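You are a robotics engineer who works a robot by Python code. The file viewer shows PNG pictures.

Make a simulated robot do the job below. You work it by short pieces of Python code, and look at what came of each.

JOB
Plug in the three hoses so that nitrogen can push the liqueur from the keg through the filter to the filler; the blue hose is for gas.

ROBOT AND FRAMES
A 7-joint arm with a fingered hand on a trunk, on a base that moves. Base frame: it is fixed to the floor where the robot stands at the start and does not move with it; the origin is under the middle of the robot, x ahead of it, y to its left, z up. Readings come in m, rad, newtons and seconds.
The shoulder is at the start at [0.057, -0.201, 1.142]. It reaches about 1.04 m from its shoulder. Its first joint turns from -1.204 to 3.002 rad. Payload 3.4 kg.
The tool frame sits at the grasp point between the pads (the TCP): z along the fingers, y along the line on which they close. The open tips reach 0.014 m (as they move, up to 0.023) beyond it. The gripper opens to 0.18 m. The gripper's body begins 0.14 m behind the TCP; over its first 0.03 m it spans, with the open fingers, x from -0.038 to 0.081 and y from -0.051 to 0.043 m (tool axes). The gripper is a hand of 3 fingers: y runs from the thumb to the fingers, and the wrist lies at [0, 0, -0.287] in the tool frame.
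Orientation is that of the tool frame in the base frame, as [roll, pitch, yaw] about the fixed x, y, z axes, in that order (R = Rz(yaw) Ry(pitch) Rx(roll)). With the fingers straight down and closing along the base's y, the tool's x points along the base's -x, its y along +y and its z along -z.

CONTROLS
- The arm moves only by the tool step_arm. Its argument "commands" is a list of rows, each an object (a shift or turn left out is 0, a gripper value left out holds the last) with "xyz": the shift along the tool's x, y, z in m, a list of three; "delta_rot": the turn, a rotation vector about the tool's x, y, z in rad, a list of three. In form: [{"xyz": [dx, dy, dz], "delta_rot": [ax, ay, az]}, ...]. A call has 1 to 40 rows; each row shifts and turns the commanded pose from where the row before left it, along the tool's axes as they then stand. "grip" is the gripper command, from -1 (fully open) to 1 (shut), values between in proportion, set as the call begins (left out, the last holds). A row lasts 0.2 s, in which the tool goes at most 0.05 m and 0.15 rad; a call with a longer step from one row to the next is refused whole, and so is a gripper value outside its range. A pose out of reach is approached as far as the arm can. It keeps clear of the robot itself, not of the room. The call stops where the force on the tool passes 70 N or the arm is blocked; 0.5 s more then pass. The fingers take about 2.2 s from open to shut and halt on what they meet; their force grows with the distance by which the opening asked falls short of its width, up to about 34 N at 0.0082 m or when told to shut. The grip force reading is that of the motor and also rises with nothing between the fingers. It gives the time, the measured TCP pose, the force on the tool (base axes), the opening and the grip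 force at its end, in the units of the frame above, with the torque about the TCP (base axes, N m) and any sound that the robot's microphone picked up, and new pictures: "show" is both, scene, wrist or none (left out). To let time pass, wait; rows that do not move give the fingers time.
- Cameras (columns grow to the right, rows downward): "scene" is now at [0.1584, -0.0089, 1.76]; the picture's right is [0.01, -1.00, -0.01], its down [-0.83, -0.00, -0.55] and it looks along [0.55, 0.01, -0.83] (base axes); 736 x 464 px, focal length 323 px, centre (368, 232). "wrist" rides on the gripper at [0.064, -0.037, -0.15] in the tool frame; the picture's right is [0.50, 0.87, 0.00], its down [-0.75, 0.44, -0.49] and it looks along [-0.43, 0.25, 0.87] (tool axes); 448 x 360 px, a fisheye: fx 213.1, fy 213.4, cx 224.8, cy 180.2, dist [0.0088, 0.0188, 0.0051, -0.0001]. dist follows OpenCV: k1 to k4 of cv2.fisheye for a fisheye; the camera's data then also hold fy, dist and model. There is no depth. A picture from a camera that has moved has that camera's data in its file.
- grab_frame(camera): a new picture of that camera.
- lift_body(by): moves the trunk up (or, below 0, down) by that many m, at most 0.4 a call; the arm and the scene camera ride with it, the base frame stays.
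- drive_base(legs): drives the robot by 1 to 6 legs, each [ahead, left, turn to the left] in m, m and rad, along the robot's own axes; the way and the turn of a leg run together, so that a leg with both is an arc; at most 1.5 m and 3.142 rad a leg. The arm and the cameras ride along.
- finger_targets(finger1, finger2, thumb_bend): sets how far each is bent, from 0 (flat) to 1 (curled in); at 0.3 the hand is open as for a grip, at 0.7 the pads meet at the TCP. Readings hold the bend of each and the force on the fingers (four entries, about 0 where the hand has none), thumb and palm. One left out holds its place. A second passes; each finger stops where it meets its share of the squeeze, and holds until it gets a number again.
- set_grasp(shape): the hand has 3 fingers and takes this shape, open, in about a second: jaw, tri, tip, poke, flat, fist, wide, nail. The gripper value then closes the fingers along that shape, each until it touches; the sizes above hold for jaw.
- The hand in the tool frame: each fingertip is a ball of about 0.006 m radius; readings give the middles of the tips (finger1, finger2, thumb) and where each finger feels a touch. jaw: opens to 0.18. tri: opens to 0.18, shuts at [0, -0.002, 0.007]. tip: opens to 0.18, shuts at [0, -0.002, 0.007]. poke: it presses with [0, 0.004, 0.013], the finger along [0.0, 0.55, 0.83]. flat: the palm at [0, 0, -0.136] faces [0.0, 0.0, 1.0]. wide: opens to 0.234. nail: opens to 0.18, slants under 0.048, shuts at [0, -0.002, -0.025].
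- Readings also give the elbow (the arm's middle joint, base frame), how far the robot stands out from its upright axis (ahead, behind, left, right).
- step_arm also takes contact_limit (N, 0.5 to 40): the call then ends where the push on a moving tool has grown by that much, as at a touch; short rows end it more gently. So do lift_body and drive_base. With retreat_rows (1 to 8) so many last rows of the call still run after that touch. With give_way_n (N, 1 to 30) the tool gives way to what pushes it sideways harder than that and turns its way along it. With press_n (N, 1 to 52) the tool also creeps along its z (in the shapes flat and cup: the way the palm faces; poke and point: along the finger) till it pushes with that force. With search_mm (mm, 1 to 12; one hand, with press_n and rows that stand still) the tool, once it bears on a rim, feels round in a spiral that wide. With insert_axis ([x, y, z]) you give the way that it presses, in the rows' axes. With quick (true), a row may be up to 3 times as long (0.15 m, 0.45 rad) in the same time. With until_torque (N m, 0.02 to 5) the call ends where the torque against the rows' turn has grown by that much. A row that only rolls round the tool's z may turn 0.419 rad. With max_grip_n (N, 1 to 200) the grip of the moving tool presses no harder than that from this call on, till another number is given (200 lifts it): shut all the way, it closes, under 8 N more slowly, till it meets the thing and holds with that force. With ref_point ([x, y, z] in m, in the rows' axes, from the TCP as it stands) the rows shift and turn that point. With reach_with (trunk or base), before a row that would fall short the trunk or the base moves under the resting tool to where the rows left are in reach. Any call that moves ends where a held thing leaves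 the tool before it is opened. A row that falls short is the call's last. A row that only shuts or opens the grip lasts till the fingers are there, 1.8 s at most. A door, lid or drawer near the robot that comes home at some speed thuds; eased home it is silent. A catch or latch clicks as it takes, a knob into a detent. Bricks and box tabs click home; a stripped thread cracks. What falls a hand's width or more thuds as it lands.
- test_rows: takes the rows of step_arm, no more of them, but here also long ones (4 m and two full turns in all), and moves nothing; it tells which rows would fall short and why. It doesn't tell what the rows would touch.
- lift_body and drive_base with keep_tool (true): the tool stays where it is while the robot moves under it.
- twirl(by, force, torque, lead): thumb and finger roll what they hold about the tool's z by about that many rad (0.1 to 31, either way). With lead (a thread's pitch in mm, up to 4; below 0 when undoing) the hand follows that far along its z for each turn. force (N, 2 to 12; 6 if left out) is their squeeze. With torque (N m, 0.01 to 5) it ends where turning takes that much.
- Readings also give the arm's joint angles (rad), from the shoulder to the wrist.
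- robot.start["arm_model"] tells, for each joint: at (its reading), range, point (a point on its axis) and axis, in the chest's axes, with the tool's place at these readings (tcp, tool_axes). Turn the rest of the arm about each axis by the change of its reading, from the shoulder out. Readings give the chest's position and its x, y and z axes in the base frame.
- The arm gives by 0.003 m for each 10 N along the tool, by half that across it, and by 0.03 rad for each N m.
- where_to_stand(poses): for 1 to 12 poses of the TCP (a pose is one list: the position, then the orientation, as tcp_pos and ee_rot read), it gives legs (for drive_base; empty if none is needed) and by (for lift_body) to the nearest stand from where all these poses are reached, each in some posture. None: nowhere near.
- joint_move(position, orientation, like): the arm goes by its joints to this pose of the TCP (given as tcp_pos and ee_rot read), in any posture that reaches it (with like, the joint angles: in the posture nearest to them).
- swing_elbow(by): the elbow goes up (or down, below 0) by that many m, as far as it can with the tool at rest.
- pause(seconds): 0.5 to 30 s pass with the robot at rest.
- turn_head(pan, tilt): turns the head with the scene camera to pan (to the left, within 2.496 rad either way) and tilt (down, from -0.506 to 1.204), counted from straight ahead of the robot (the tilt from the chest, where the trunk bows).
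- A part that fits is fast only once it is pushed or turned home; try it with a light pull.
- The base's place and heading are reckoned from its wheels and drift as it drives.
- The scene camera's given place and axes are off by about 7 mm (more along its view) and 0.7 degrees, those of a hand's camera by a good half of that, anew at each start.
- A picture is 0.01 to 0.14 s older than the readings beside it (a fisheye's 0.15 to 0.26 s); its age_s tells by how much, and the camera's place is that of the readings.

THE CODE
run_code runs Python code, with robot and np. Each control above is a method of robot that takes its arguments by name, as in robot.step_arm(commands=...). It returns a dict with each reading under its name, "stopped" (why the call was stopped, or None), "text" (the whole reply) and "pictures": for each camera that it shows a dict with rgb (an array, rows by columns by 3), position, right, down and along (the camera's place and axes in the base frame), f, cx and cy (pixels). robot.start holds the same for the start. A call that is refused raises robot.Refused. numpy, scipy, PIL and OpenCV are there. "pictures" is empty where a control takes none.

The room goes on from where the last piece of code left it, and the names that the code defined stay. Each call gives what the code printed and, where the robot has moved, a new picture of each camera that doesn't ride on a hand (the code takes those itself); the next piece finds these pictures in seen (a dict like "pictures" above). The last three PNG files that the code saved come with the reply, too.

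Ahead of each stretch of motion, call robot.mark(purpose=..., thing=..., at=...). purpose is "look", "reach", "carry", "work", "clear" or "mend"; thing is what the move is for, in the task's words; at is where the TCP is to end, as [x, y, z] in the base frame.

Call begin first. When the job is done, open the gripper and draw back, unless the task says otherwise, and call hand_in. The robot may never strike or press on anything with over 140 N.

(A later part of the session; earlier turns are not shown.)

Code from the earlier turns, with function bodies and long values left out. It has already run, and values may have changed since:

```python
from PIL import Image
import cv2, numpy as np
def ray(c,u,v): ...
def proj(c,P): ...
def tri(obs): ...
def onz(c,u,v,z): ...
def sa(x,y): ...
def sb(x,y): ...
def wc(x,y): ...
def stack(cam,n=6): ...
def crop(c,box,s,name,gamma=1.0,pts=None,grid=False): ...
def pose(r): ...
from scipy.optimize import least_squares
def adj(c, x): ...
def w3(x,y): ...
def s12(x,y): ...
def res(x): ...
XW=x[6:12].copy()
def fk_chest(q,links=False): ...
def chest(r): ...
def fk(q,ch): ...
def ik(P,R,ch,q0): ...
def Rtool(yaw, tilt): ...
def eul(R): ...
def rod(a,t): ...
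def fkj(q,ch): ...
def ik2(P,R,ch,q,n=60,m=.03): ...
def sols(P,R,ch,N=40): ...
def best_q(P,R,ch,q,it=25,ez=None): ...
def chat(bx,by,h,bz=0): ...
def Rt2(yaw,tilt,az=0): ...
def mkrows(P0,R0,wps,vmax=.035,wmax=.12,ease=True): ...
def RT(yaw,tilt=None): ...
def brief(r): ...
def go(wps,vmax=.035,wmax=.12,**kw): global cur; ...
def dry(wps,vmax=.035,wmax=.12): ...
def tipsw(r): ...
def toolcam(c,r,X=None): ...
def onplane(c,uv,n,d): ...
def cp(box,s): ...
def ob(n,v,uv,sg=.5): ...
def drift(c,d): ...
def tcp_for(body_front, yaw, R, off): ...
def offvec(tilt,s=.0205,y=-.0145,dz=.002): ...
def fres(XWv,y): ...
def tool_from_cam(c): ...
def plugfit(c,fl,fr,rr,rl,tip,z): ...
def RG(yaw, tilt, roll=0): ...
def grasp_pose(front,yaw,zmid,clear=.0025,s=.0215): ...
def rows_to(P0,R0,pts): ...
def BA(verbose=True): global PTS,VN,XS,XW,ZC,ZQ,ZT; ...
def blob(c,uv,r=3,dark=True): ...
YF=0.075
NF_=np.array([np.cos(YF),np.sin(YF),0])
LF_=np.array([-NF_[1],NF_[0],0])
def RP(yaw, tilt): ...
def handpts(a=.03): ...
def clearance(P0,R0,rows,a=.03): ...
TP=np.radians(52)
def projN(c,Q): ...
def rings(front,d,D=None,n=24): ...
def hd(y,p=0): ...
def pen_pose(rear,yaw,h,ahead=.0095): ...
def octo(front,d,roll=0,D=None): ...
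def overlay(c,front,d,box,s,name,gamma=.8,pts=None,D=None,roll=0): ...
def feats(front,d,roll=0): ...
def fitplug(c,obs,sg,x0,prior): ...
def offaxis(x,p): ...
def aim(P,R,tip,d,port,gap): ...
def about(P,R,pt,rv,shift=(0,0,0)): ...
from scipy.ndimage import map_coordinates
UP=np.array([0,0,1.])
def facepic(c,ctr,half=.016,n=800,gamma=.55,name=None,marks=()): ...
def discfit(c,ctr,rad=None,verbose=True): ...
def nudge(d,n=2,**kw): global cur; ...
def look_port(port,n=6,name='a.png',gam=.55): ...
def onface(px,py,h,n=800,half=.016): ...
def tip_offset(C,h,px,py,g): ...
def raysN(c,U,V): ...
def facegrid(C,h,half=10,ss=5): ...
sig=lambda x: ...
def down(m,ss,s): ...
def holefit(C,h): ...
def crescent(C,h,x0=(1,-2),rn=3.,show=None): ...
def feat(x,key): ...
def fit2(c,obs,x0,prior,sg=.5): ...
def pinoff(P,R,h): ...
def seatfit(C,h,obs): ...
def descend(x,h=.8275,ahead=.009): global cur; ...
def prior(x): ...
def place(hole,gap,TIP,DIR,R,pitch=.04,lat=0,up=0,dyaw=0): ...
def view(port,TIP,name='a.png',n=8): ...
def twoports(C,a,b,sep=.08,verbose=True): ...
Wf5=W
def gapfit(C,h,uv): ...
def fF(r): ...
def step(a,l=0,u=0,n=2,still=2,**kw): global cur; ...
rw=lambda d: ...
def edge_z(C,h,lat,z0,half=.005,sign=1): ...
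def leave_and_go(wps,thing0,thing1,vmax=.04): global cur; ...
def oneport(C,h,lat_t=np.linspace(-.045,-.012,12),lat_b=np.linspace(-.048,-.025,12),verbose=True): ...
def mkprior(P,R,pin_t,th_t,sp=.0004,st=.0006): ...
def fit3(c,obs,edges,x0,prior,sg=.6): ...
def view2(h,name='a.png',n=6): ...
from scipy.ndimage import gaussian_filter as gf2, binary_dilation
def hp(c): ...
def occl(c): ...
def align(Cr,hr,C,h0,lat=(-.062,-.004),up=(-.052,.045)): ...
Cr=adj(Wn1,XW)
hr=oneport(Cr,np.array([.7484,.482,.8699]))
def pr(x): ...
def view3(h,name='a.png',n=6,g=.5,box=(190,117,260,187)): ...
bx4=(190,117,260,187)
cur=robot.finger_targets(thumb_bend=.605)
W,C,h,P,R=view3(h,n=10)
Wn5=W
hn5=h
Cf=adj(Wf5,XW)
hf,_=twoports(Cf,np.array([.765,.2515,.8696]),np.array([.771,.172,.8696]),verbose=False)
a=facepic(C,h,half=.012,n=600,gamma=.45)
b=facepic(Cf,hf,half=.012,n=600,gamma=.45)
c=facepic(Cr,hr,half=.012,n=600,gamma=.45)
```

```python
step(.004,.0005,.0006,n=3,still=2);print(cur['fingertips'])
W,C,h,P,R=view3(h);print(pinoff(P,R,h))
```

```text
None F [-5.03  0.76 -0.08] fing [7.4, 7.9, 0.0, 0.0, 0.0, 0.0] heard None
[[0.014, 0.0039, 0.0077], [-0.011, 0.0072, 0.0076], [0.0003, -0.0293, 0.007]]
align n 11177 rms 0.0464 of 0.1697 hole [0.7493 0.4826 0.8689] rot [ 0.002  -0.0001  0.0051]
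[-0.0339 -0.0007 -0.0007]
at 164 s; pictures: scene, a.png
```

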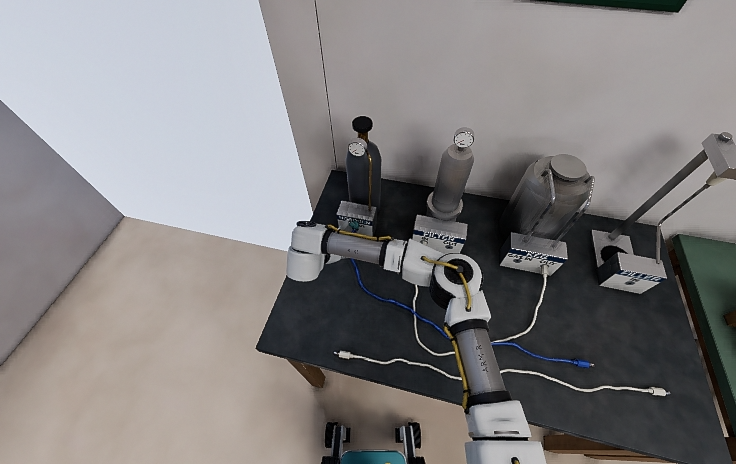

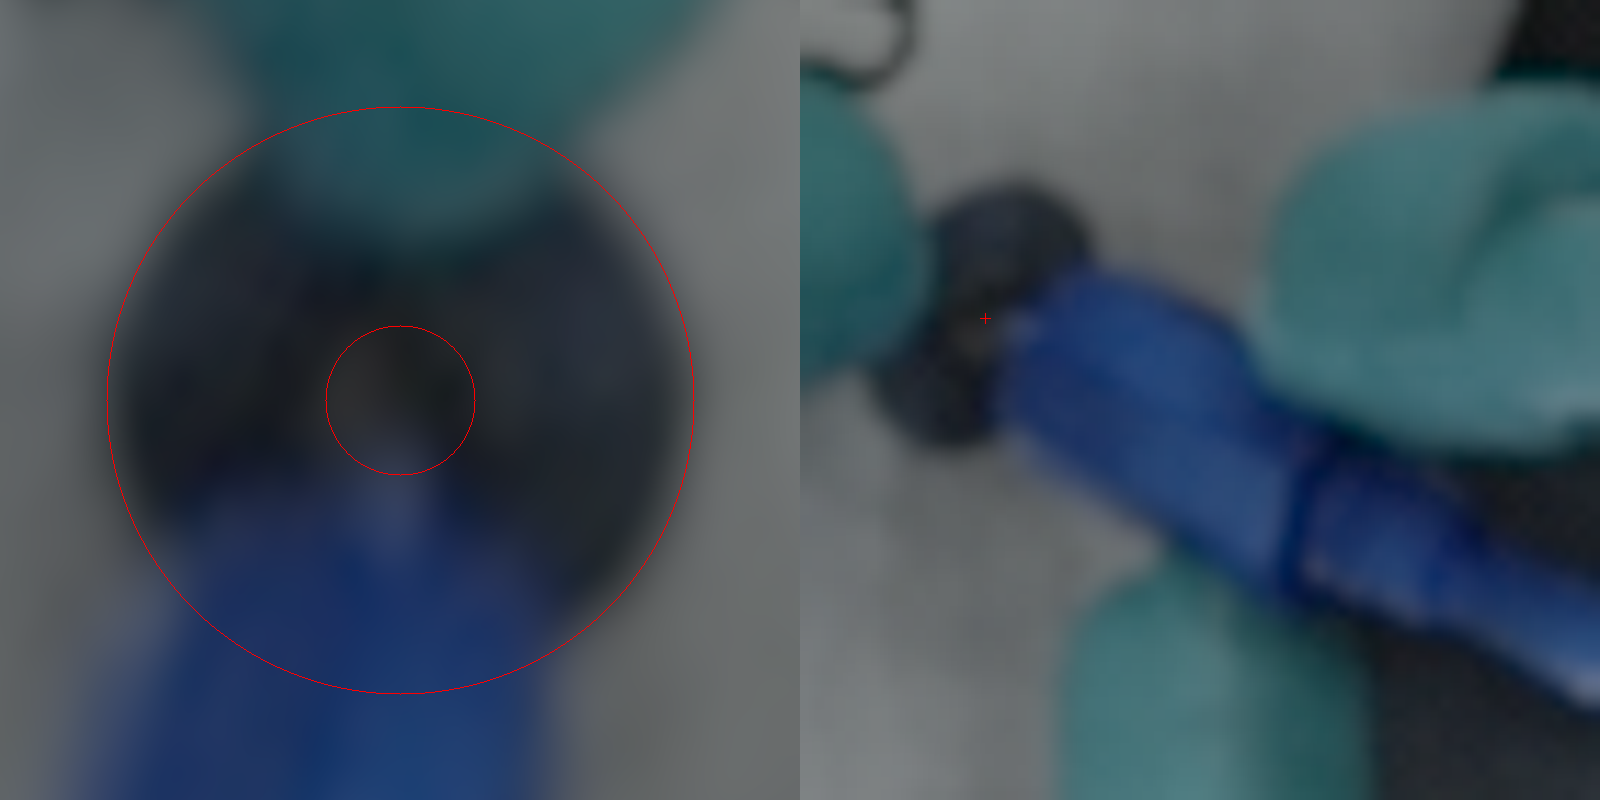

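```python
Wn6=W;hn6=h
out=[]
for Wx,hx in((Wn5,hn5),(Wn6,hn6)):
    Cx=adj(Wx,XW);bx5=(200,128,256,180)
    im=Wx['rgb'].mean(2);G={'rgb':np.dstack([np.clip((im-15)*3.2,0,255)]*3)};G.update({k:v for k,v in Cx.items() if k!='rgb'})
    out.append(np.vstack([overlay(G,hx-NF_*.0147,NF_,np.array(bx5),14,None,.8),crop(G,bx5,14,None,.8)]))
    r0=hx-NF_*.0427
    for nm,dv in(('fwd',NF_),('left',LF_),('up',UP)):print(nm,(proj(Cx,r0+dv*.001)-proj(Cx,r0))*14)
    print('rear px',(proj(Cx,r0)+.5-bx5[:2])*14)
Image.fromarray(np.hstack(out)).save('a.png')
```

```text
fwd [-11.9775  -7.2468]
left [-6.4628 16.0803]
up [-11.3473  -1.5225]
rear px [511.3509 492.1608]
fwd [-12.0815  -7.2991]
left [-6.5163 16.0842]
up [-11.2352  -1.4958]
rear px [532.5001 502.0707]
at 164 s; pictures: a.png
```

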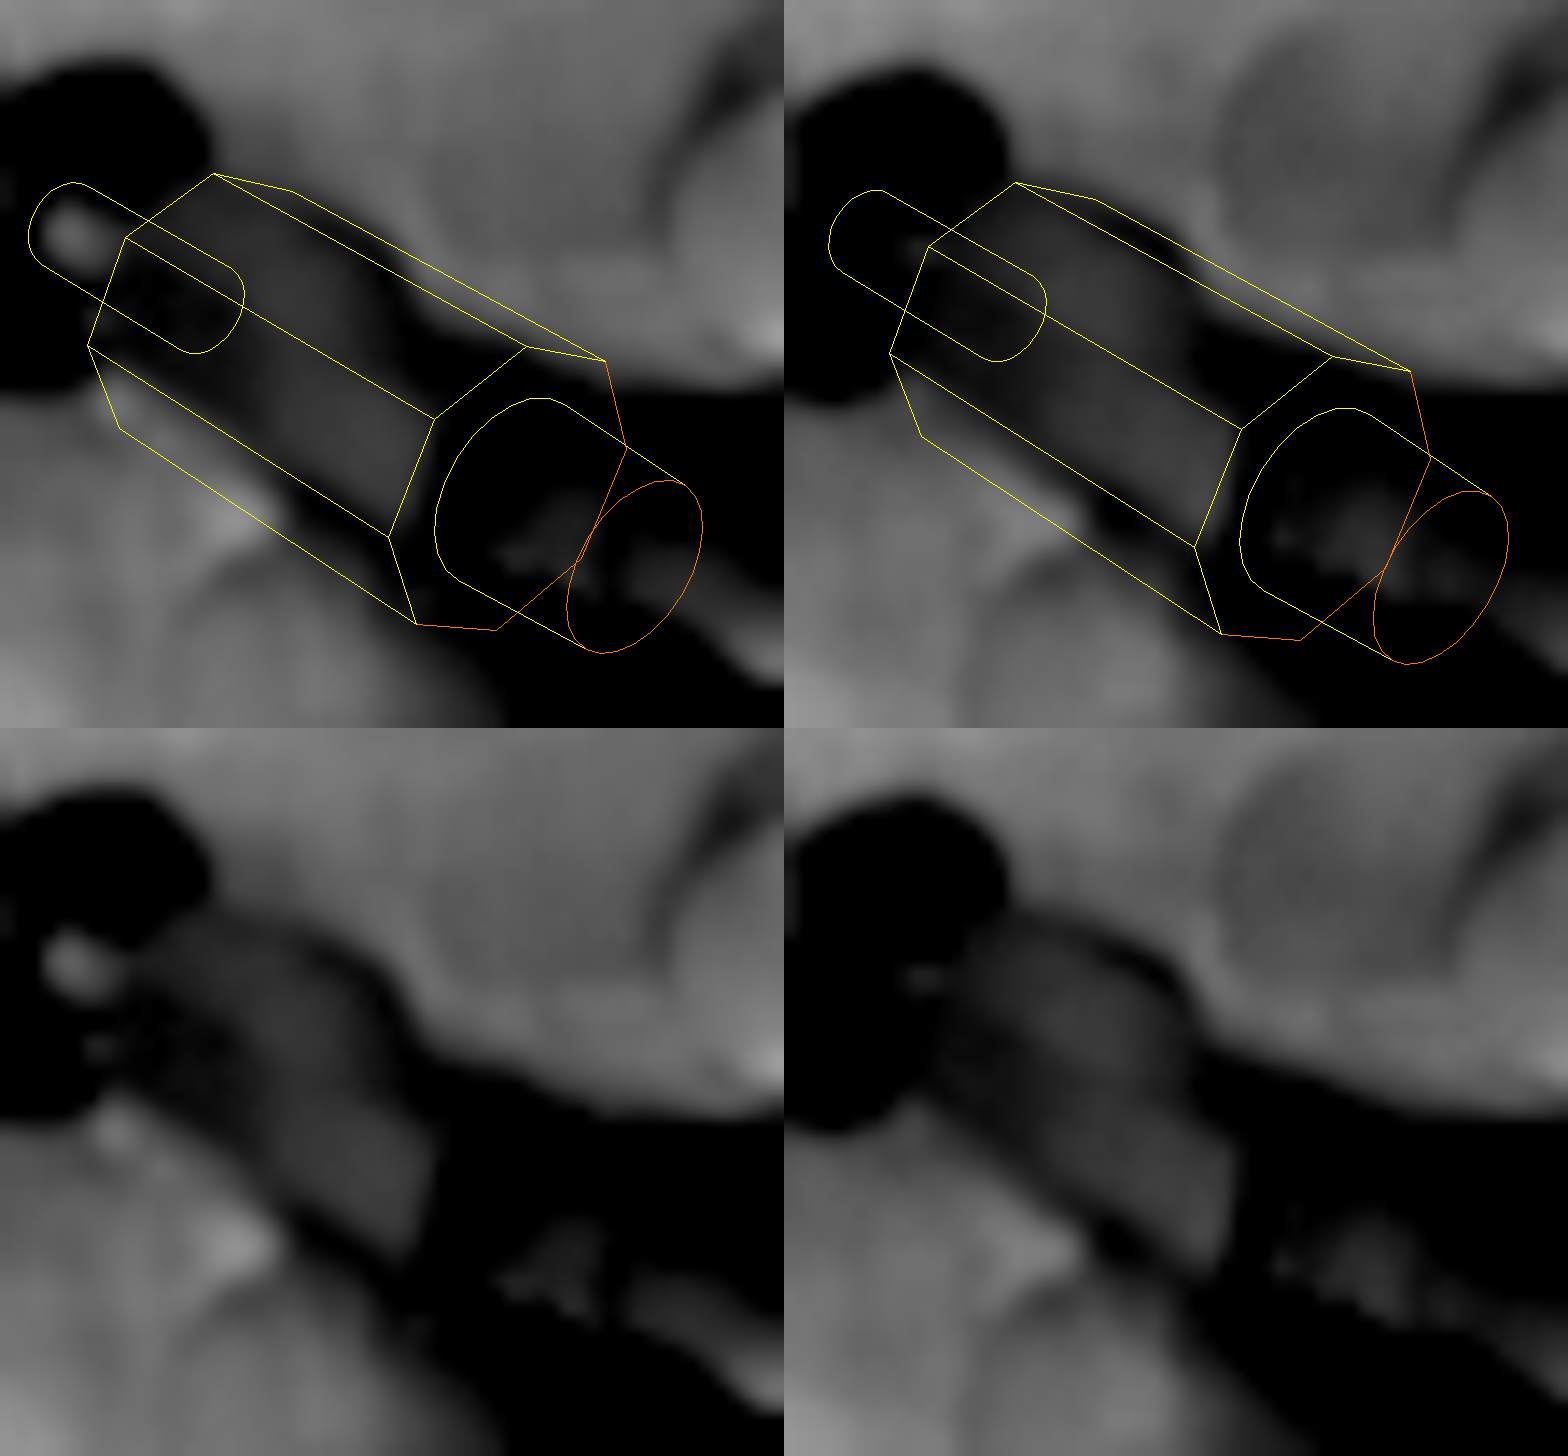

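```python
step(-.0022,0,0,n=1,still=0)
cur=robot.finger_targets(thumb_bend=.679);print(fF(cur),cur['finger forces'],cur['fingertips'],cur.get('touch'))
W,C,h,P,R=view3(h);print(pinoff(P,R,h))
def gray(W,h,g,name='a.png',bx5=(200,128,256,180)):
    Cx=adj(W,XW);im=W['rgb'].mean(2);G={'rgb':np.dstack([np.clip((im-10)*3.,0,255)]*3)};G.update({k:v for k,v in Cx.items() if k!='rgb'})
    Image.fromarray(np.hstack([overlay(G,h-NF_*g,NF_,np.array(bx5),14,None,.8),overlay(Cx,h-NF_*g,NF_,np.array(bx5),14,None,.5)])).save(name)
gray(W,h,.0147)
```

```text
None F [-1.75  0.73  0.5 ] fing [7.1, 7.6, 0.0, 0.0, 0.0, 0.1] heard None
[-2.7   0.26 -0.16] [7.1, 7.4, 0.0, 0.1, 0.1, 0.1] [[0.0129, 0.0024, 0.0085], [-0.011, 0.0072, 0.0076], [0.0003, -0.0135, 0.0068]] [[0.0102, 0.0037, 0.0069], [-0.0082, 0.0066, 0.0079], None]
align n 11498 rms 0.0492 of 0.1851 hole [0.7494 0.4829 0.8683] rot [ 0.0045 -0.0005  0.0068]
[-0.0334 -0.0002 -0.0006]
at 166 s; pictures: scene, a.png
```

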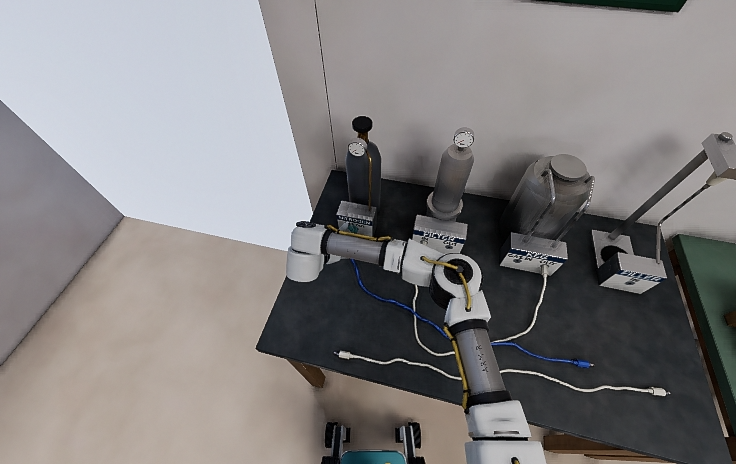

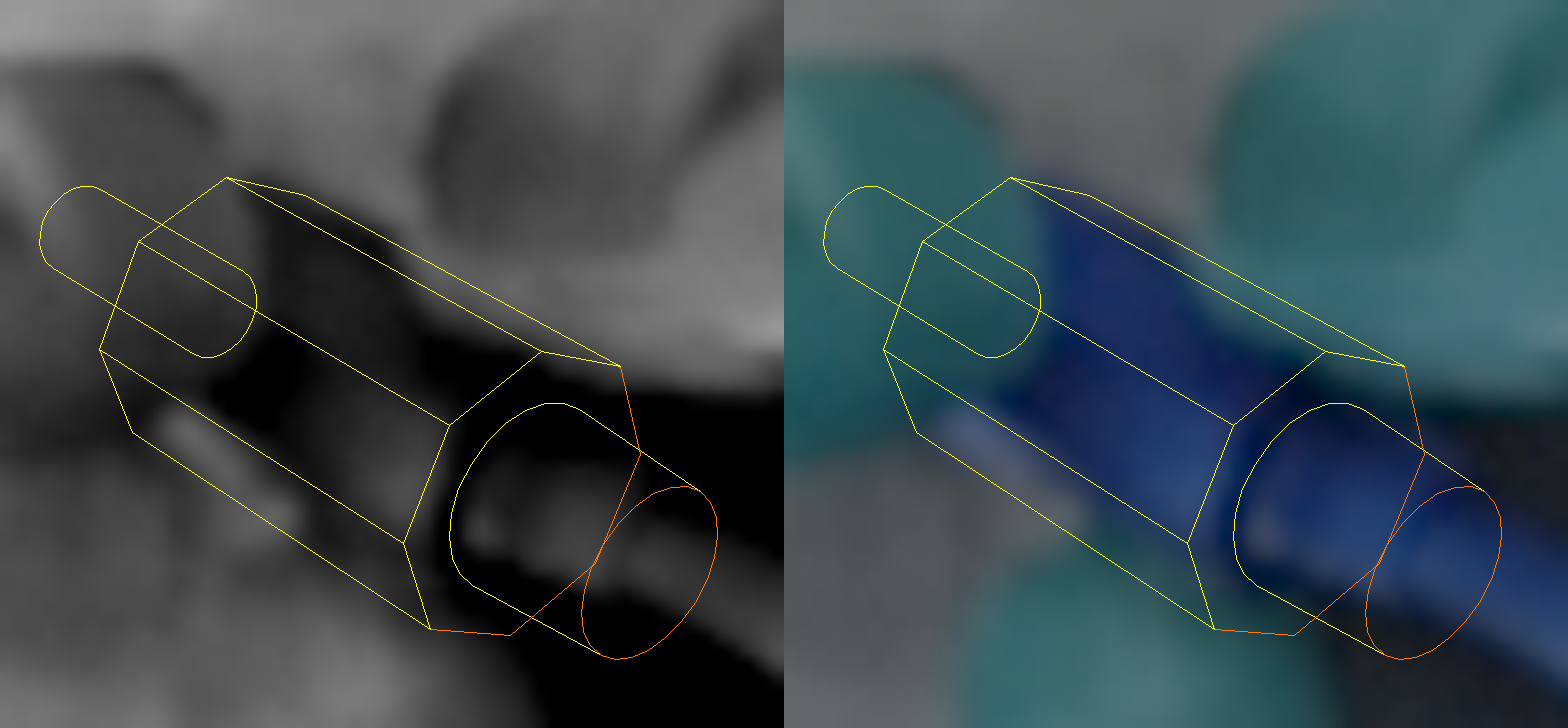

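```python
for dz in(.0025,.001,.001,.001):
    step(0,.0002,-dz,n=2 if dz>.002 else 1,still=2)
    f=fF(cur)
    if f[0]>-1.2 or f[2]>2.2 or cur['finger forces'][4]>3:break
print(cur['fingertips'],cur.get('touch'))
W,C,h,P,R=view3(h);print(pinoff(P,R,h));gray(W,h,.0147)
```

```text
None F [-2.86  0.27  0.9 ] fing [7.3, 7.3, 0.0, 0.0, 0.4, 0.1] heard None
None F [-3.9   0.08  1.28] fing [7.2, 7.3, 0.0, 0.0, 0.4, 0.0] heard None
None F [-3.95  0.04  1.35] fing [7.5, 6.9, 0.0, 0.0, 1.0, 0.0] heard None
None F [-3.85 -0.83  2.73] fing [7.4, 6.6, 0.1, 0.1, 1.8, 0.0] heard None
[[0.0141, 0.0027, 0.008], [-0.011, 0.0072, 0.0076], [0.0003, -0.0135, 0.0068]] [[0.0095, 0.0035, 0.0085], [-0.0074, 0.0055, 0.0079], [0.0008, -0.0101, 0.0109]]
align n 11378 rms 0.0513 of 0.1857 hole [0.7494 0.4813 0.8683] rot [ 0.0024 -0.0002  0.0064]
[-0.0336  0.     -0.0036]
at 169 s; pictures: scene, a.png
```

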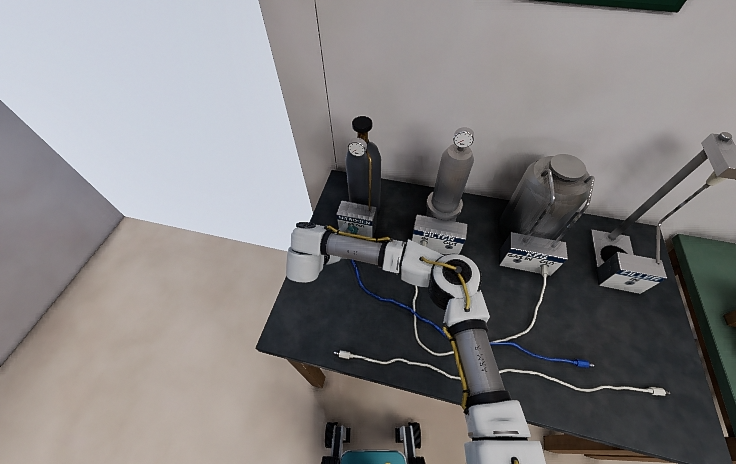

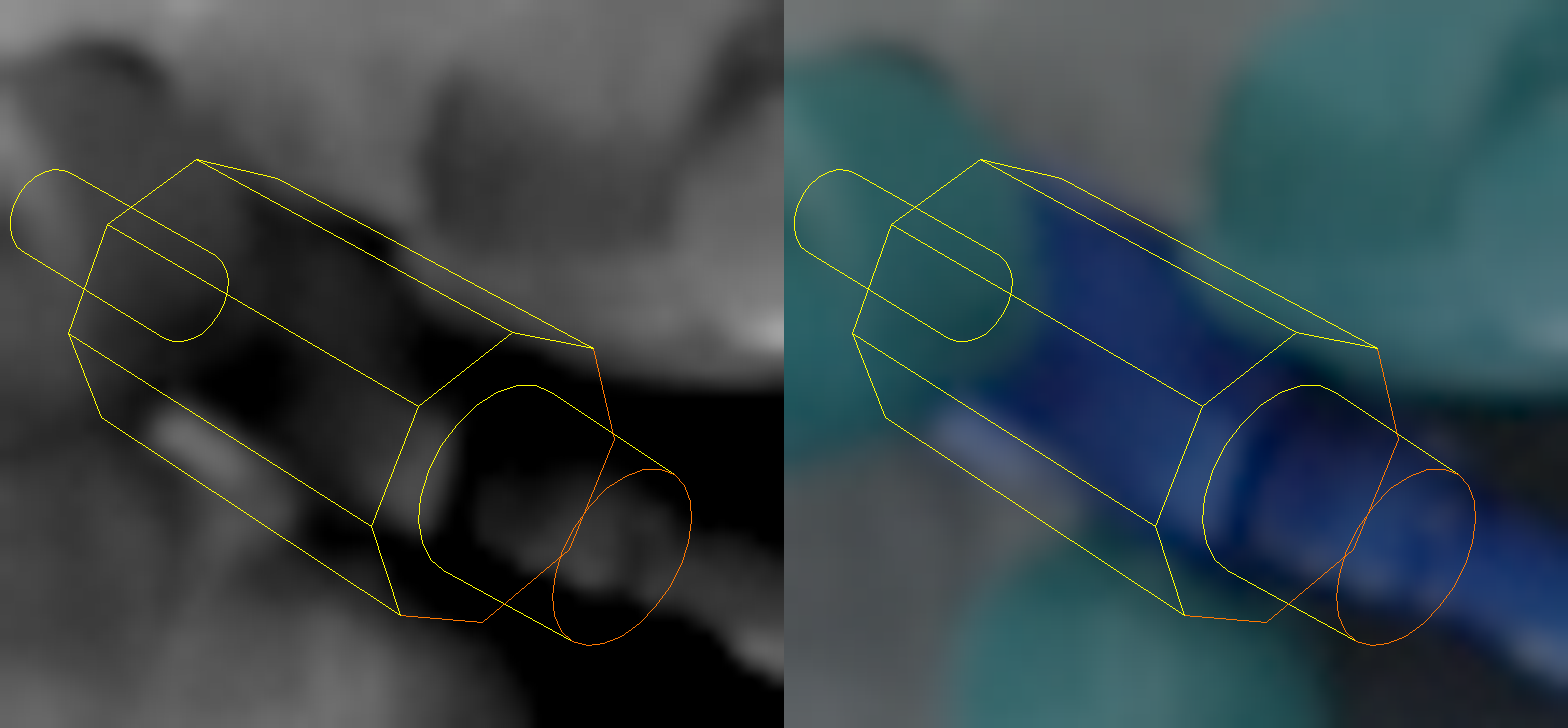

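```python
step(-.0013,0,0,n=1,still=3)
step(-.0012,0,0,n=1,still=3)
print(cur['fingertips'],cur.get('touch'))
W,C,h,P,R=view3(h);print(pinoff(P,R,h));gray(W,h,.0147)
```

```text
None F [-2.31 -0.55  2.59] fing [7.1, 6.4, 0.1, 0.1, 1.9, 0.1] heard None
None F [-0.33 -0.19  2.19] fing [6.9, 6.3, 0.0, 0.0, 2.1, 0.0] heard None
[[0.0132, 0.0031, 0.0085], [-0.012, 0.0058, 0.0081], [-0.0003, -0.0146, 0.0078]] [[0.0088, 0.003, 0.0074], [-0.0086, 0.0056, 0.0085], [0.0005, -0.0107, 0.0117]]
align n 11816 rms 0.0499 of 0.1834 hole [0.7492 0.4821 0.8695] rot [ 0.0009 -0.0006  0.0042]
[-0.0339  0.0006 -0.0041]
at 170 s; pictures: scene, a.png
```

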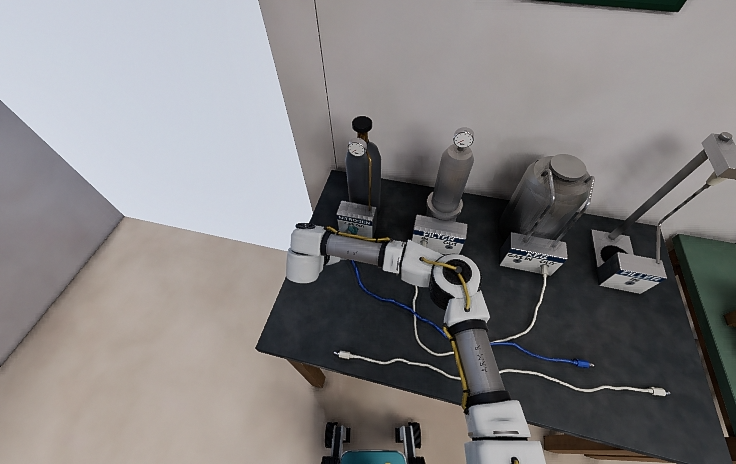

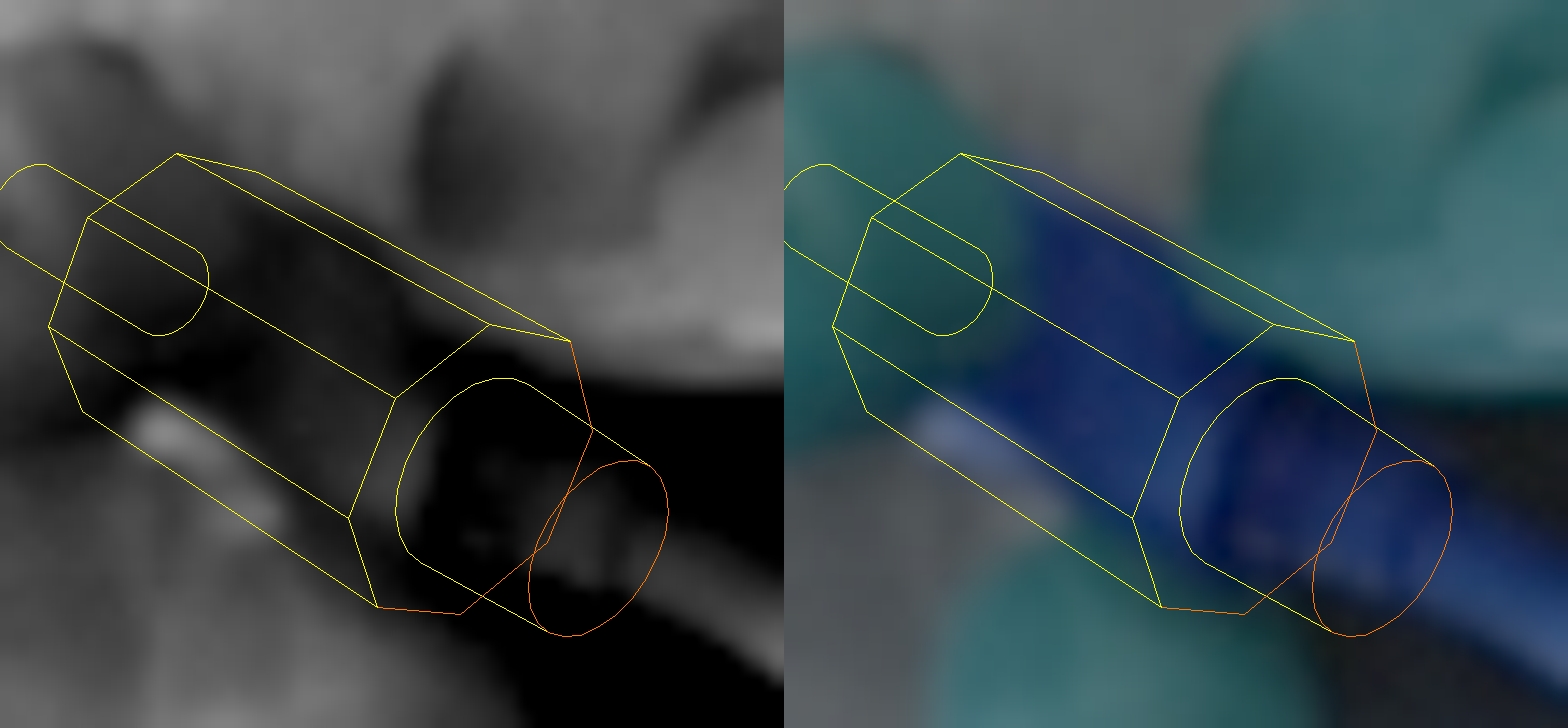

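```python
P0,R0=pose(cur);pin=P0+R0@np.array([.001,.0045,.0083])
P1,R1=about(P0,R0,pin,[0,0,.03],NF_*.0035+UP*.0035)
P2,R2=about(P0,R0,pin,[0,0,.09],NF_*.007+UP*.0068+LF_*.0006)
rows=mkrows(P0,R0,[(P1,R1),(P2,R2)],.0018,.03)+[{'xyz':[0,0,0]}]*2
cur=robot.step_arm(commands=rows);print(cur['stopped'],fF(cur),cur['finger forces'],cur['fingertips'],cur.get('heard'))
W,C,h,P,R=view3(h);print(pinoff(P,R,h));gray(W,h,.0127)
```

```text
None [-6.22 -1.06 -0.16] [7.7, 6.3, 0.0, 0.0, 0.0, 0.1] [[0.0138, 0.0042, 0.0084], [-0.0113, 0.0072, 0.0084], [0.0002, -0.0131, 0.0069]] None
align n 11793 rms 0.053 of 0.1836 hole [0.7484 0.4818 0.871 ] rot [ 0.0062 -0.006   0.0126]
[-0.0318  0.0007 -0.0016]
at 172 s; pictures: scene, a.png
```

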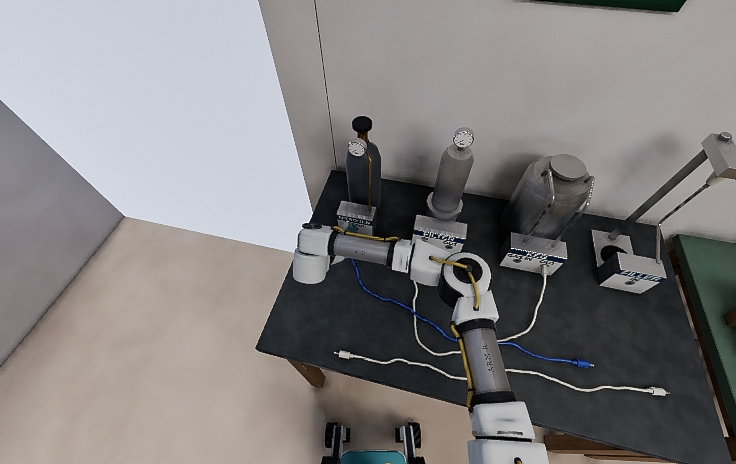

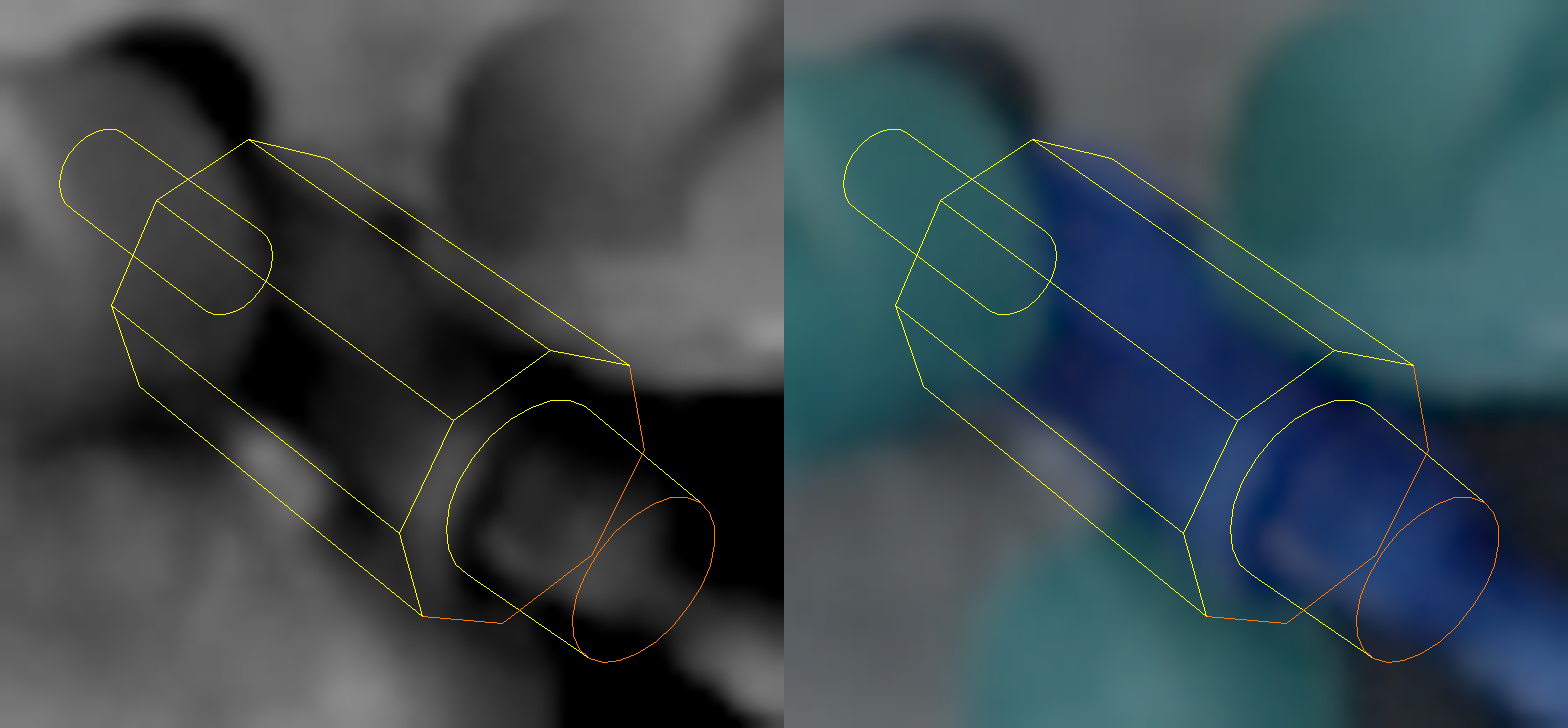

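```python
step(.0015,-.0003,.003,n=3,still=2);print(cur['fingertips'])
W,C,h,P,R=view3(h);print(pinoff(P,R,h));gray(W,h,.0127)
```

```text
None F [-3.5  -0.27 -0.29] fing [7.3, 6.7, 0.1, 0.1, 0.1, 0.0] heard None
[[0.0129, 0.0043, 0.0079], [-0.0113, 0.0072, 0.0084], [0.0002, -0.0131, 0.0069]]
align n 11375 rms 0.0533 of 0.1855 hole [0.7482 0.4825 0.8701] rot [ 0.0022 -0.0013  0.0056]
[-0.0285  0.0011  0.0014]
at 174 s; pictures: scene, a.png
```

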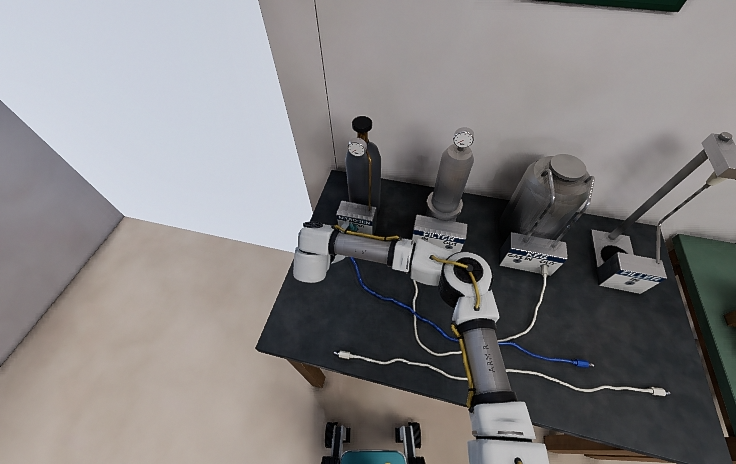

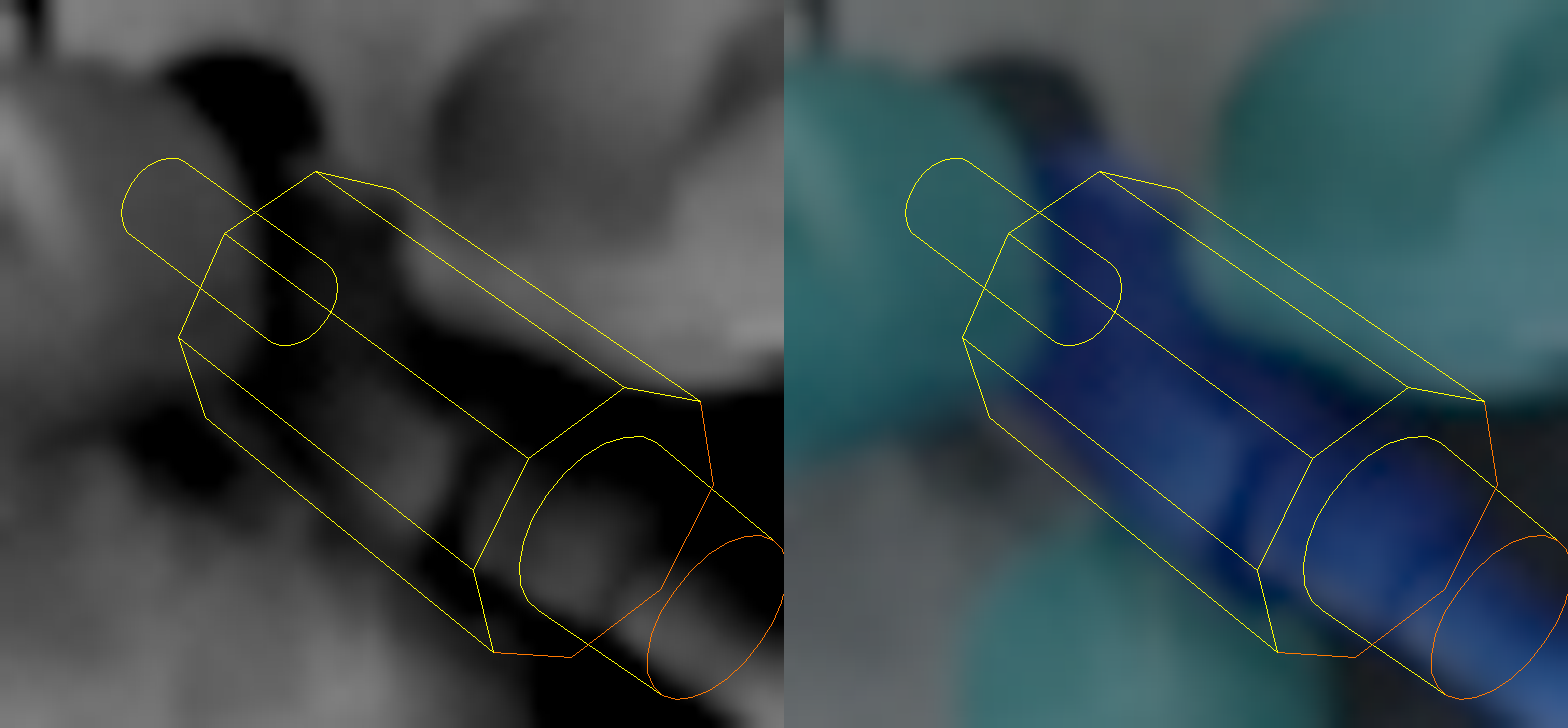

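```python
step(.006,0,.0005,n=3,still=2);print(cur['fingertips'])
W,C,h,P,R=view3(h);print(pinoff(P,R,h));gray(W,h,.006)
```

```text
None F [-4.68 -0.66 -0.05] fing [6.1, 5.7, 0.0, 0.0, 0.0, 0.1] heard None
[[0.0118, 0.0026, 0.0074], [-0.0107, 0.007, 0.0075], [0.0002, -0.0131, 0.0069]]
align n 9886 rms 0.0544 of 0.1878 hole [0.7499 0.4813 0.8688] rot [ 0.0027 -0.0041  0.001 ]
[-0.0231  0.0013  0.0039]
at 175 s; pictures: scene, a.png
```

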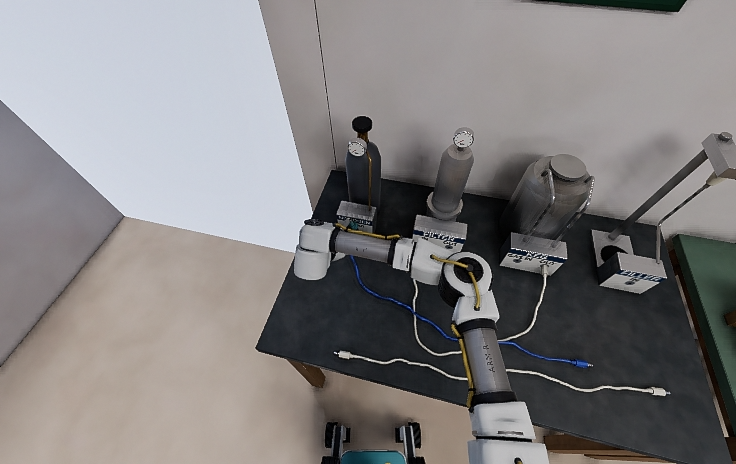

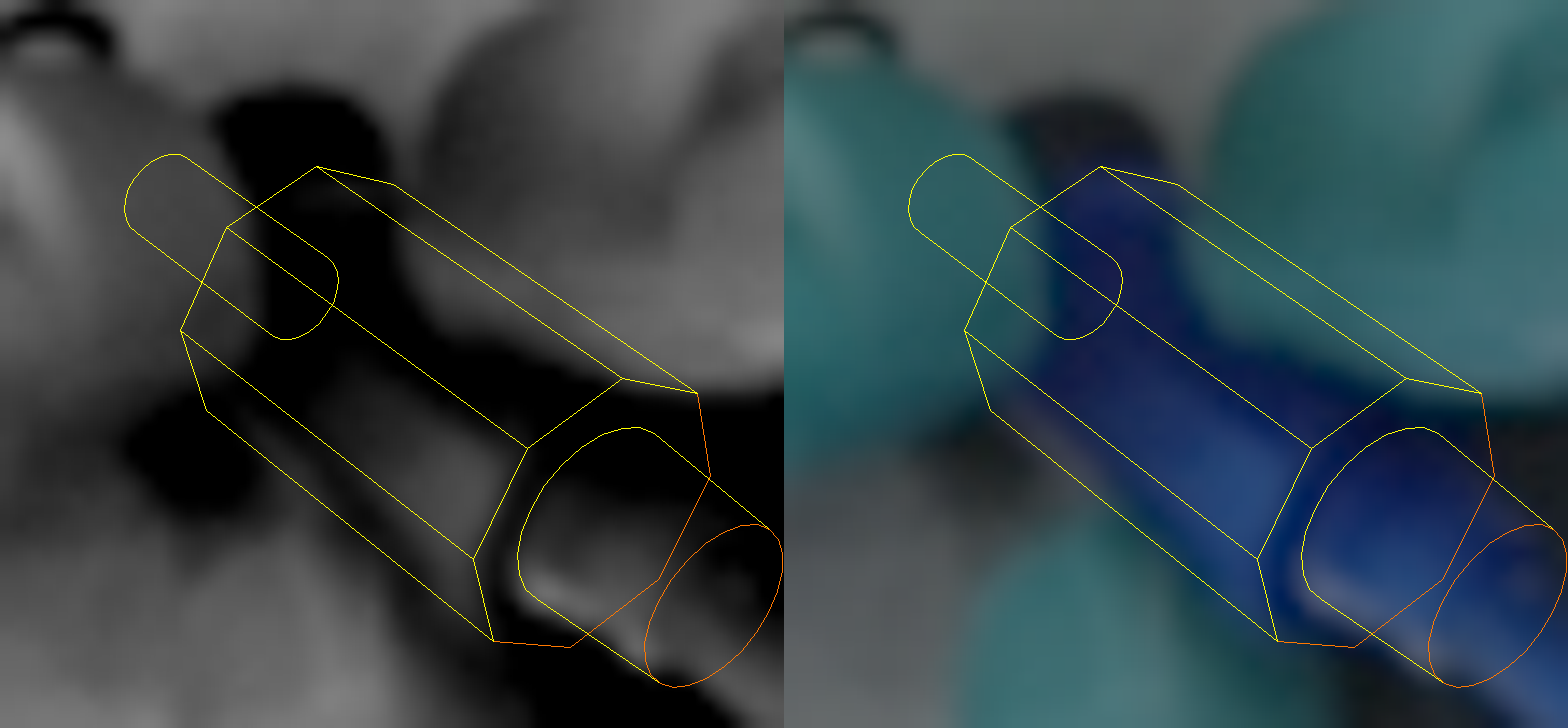

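```python
def to_fork(P,R,h,g,spring):
    """open and bring the fork point behind the shoulder; P,R,h from one picture"""
    global cur
    Rn=RP(YF,TP);Pn=h-NF_*(g+.028+.0095)+UP*.0003-Rn@np.array([0,.004,.008])
    P0,R0=pose(cur);Pn=P0+(Pn-P)-NF_*spring
    P1=P0-NF_*(spring+.001)
    rows=rows_to(P0,R0,[(P1,R0),(P1,R0)])+mkrows(P1,R0,[(Pn,Rn)],.009,.06)
    cur=robot.step_arm(commands=rows,grip=.70);print(cur['stopped'],fF(cur),cur['finger forces'])
to_fork(P,R,h,.006,.002)
W,C,h,P,R=view3(h);e=P+R@np.array([0,.004,.008])-h;print('fork point',e@NF_,e@LF_,e[2]);gray(W,h,.006,bx5=(185,115,241,167))
```

```text
None [-0.93 -0.43  0.2 ] [0.0, 0.1, 0.0, 0.0, 0.0, 0.0]
align n 14066 rms 0.0582 of 0.1743 hole [0.7455 0.4834 0.8693] rot [ 0.0046 -0.0066  0.0349]
fork point -0.03919084199369281 -0.0011220388112059606 0.0021030021855168446
at 176 s; pictures: scene, a.png
```

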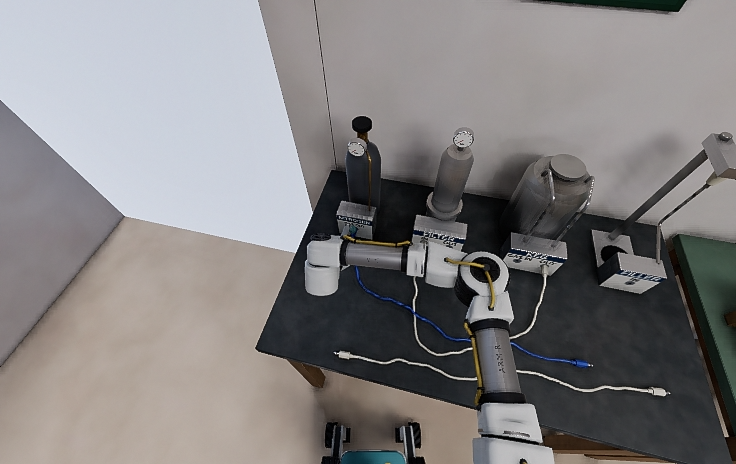

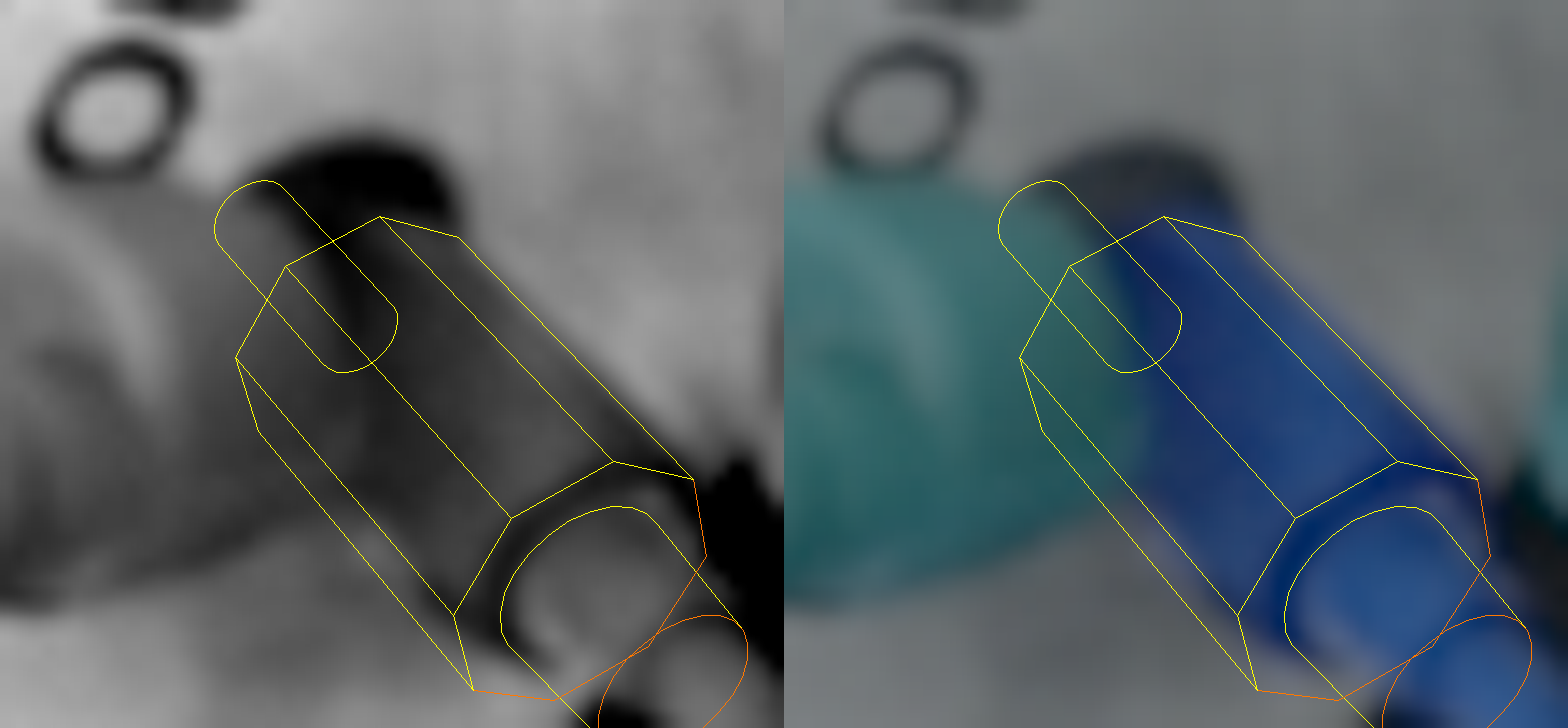

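```python
def align(Cr,hr,C,h0,lat=(-.062,-.004),up=(-.052,.045),wr=1.5,verbose=True):
    L,U=np.meshgrid(np.arange(lat[0],lat[1],.0006),np.arange(up[0],up[1],.0006));G=L.reshape(-1,1)*LF_+U.reshape(-1,1)*UP;low=U.ravel()<.025
    def smp(im,uv):return map_coordinates(im,[uv[:,1],uv[:,0]],order=1,cval=np.nan)
    ok=np.ones(len(G),bool)
    for c_,h_ in((Cr,hr),(C,h0)):
        t_,b_=occl(c_);uv=projN(c_,h_+G)
        ok&=(smp(binary_dilation(t_,iterations=7).astype(float),uv)<.1)&~((smp(binary_dilation(b_,iterations=6).astype(float),uv)>.1)&low)&(uv[:,1]>6)&(uv[:,0]>6)
    G=G[ok];x=np.array([0,0,0,1.,0,0,0])
    for sg in(1.5,0):
        A,B=hp(Cr),hp(C)
        if sg:A,B=gf2(A,sg)*2,gf2(B,sg)*2
        ref=smp(A,projN(Cr,hr+G))
        f=lambda x:np.r_[np.nan_to_num(smp(B,projN(C,h0+x[:3]+G+np.cross(x[4:7],G)))-x[3]*ref)/.05,x[4:7]/.003*wr*10]
        def ff(x):
            r=f(x);r[:-3]=np.sign(r[:-3])*np.sqrt(2*(np.sqrt(1+r[:-3]**2)-1));return r
        s=least_squares(ff,x,x_scale=[.001]*3+[.1]+[.003]*3);x=s.x
    if verbose:print('align n',ok.sum(),'rms',np.sqrt(np.mean(s.fun**2)).round(3),'hole',h0+x[:3],'rot',x[4:])
    return h0+x[:3]
h=align(Cr,hr,C,h);e=P+R@np.array([0,.004,.008])-h;print('fork point',e@NF_,e@LF_,e[2])
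try:
    h2=oneport(C,h);e=P+R@np.array([0,.004,.008])-h2;print('fork point',e@NF_,e@LF_,e[2])
except Exception as ex:print(ex)
gray(W,h,.006,bx5=(185,115,241,167));facepic(C,h,half=.07,n=840,gamma=.7,name='b.png');
```

```text
align n 12838 rms 0.85 hole [0.7474 0.4836 0.8685] rot [-0.0008 -0.0021  0.002 ]
fork point -0.04109550996802619 -0.0012151500935059219 0.0029076936726519786
top 12 0.03452 bottom 11 -0.04723 k 1.0 hole [0.7478 0.4841 0.8673]
fork point -0.041536829783961 -0.0016907269774544052 0.0041415545799020625
at 176 s; pictures: a.png, b.png
```

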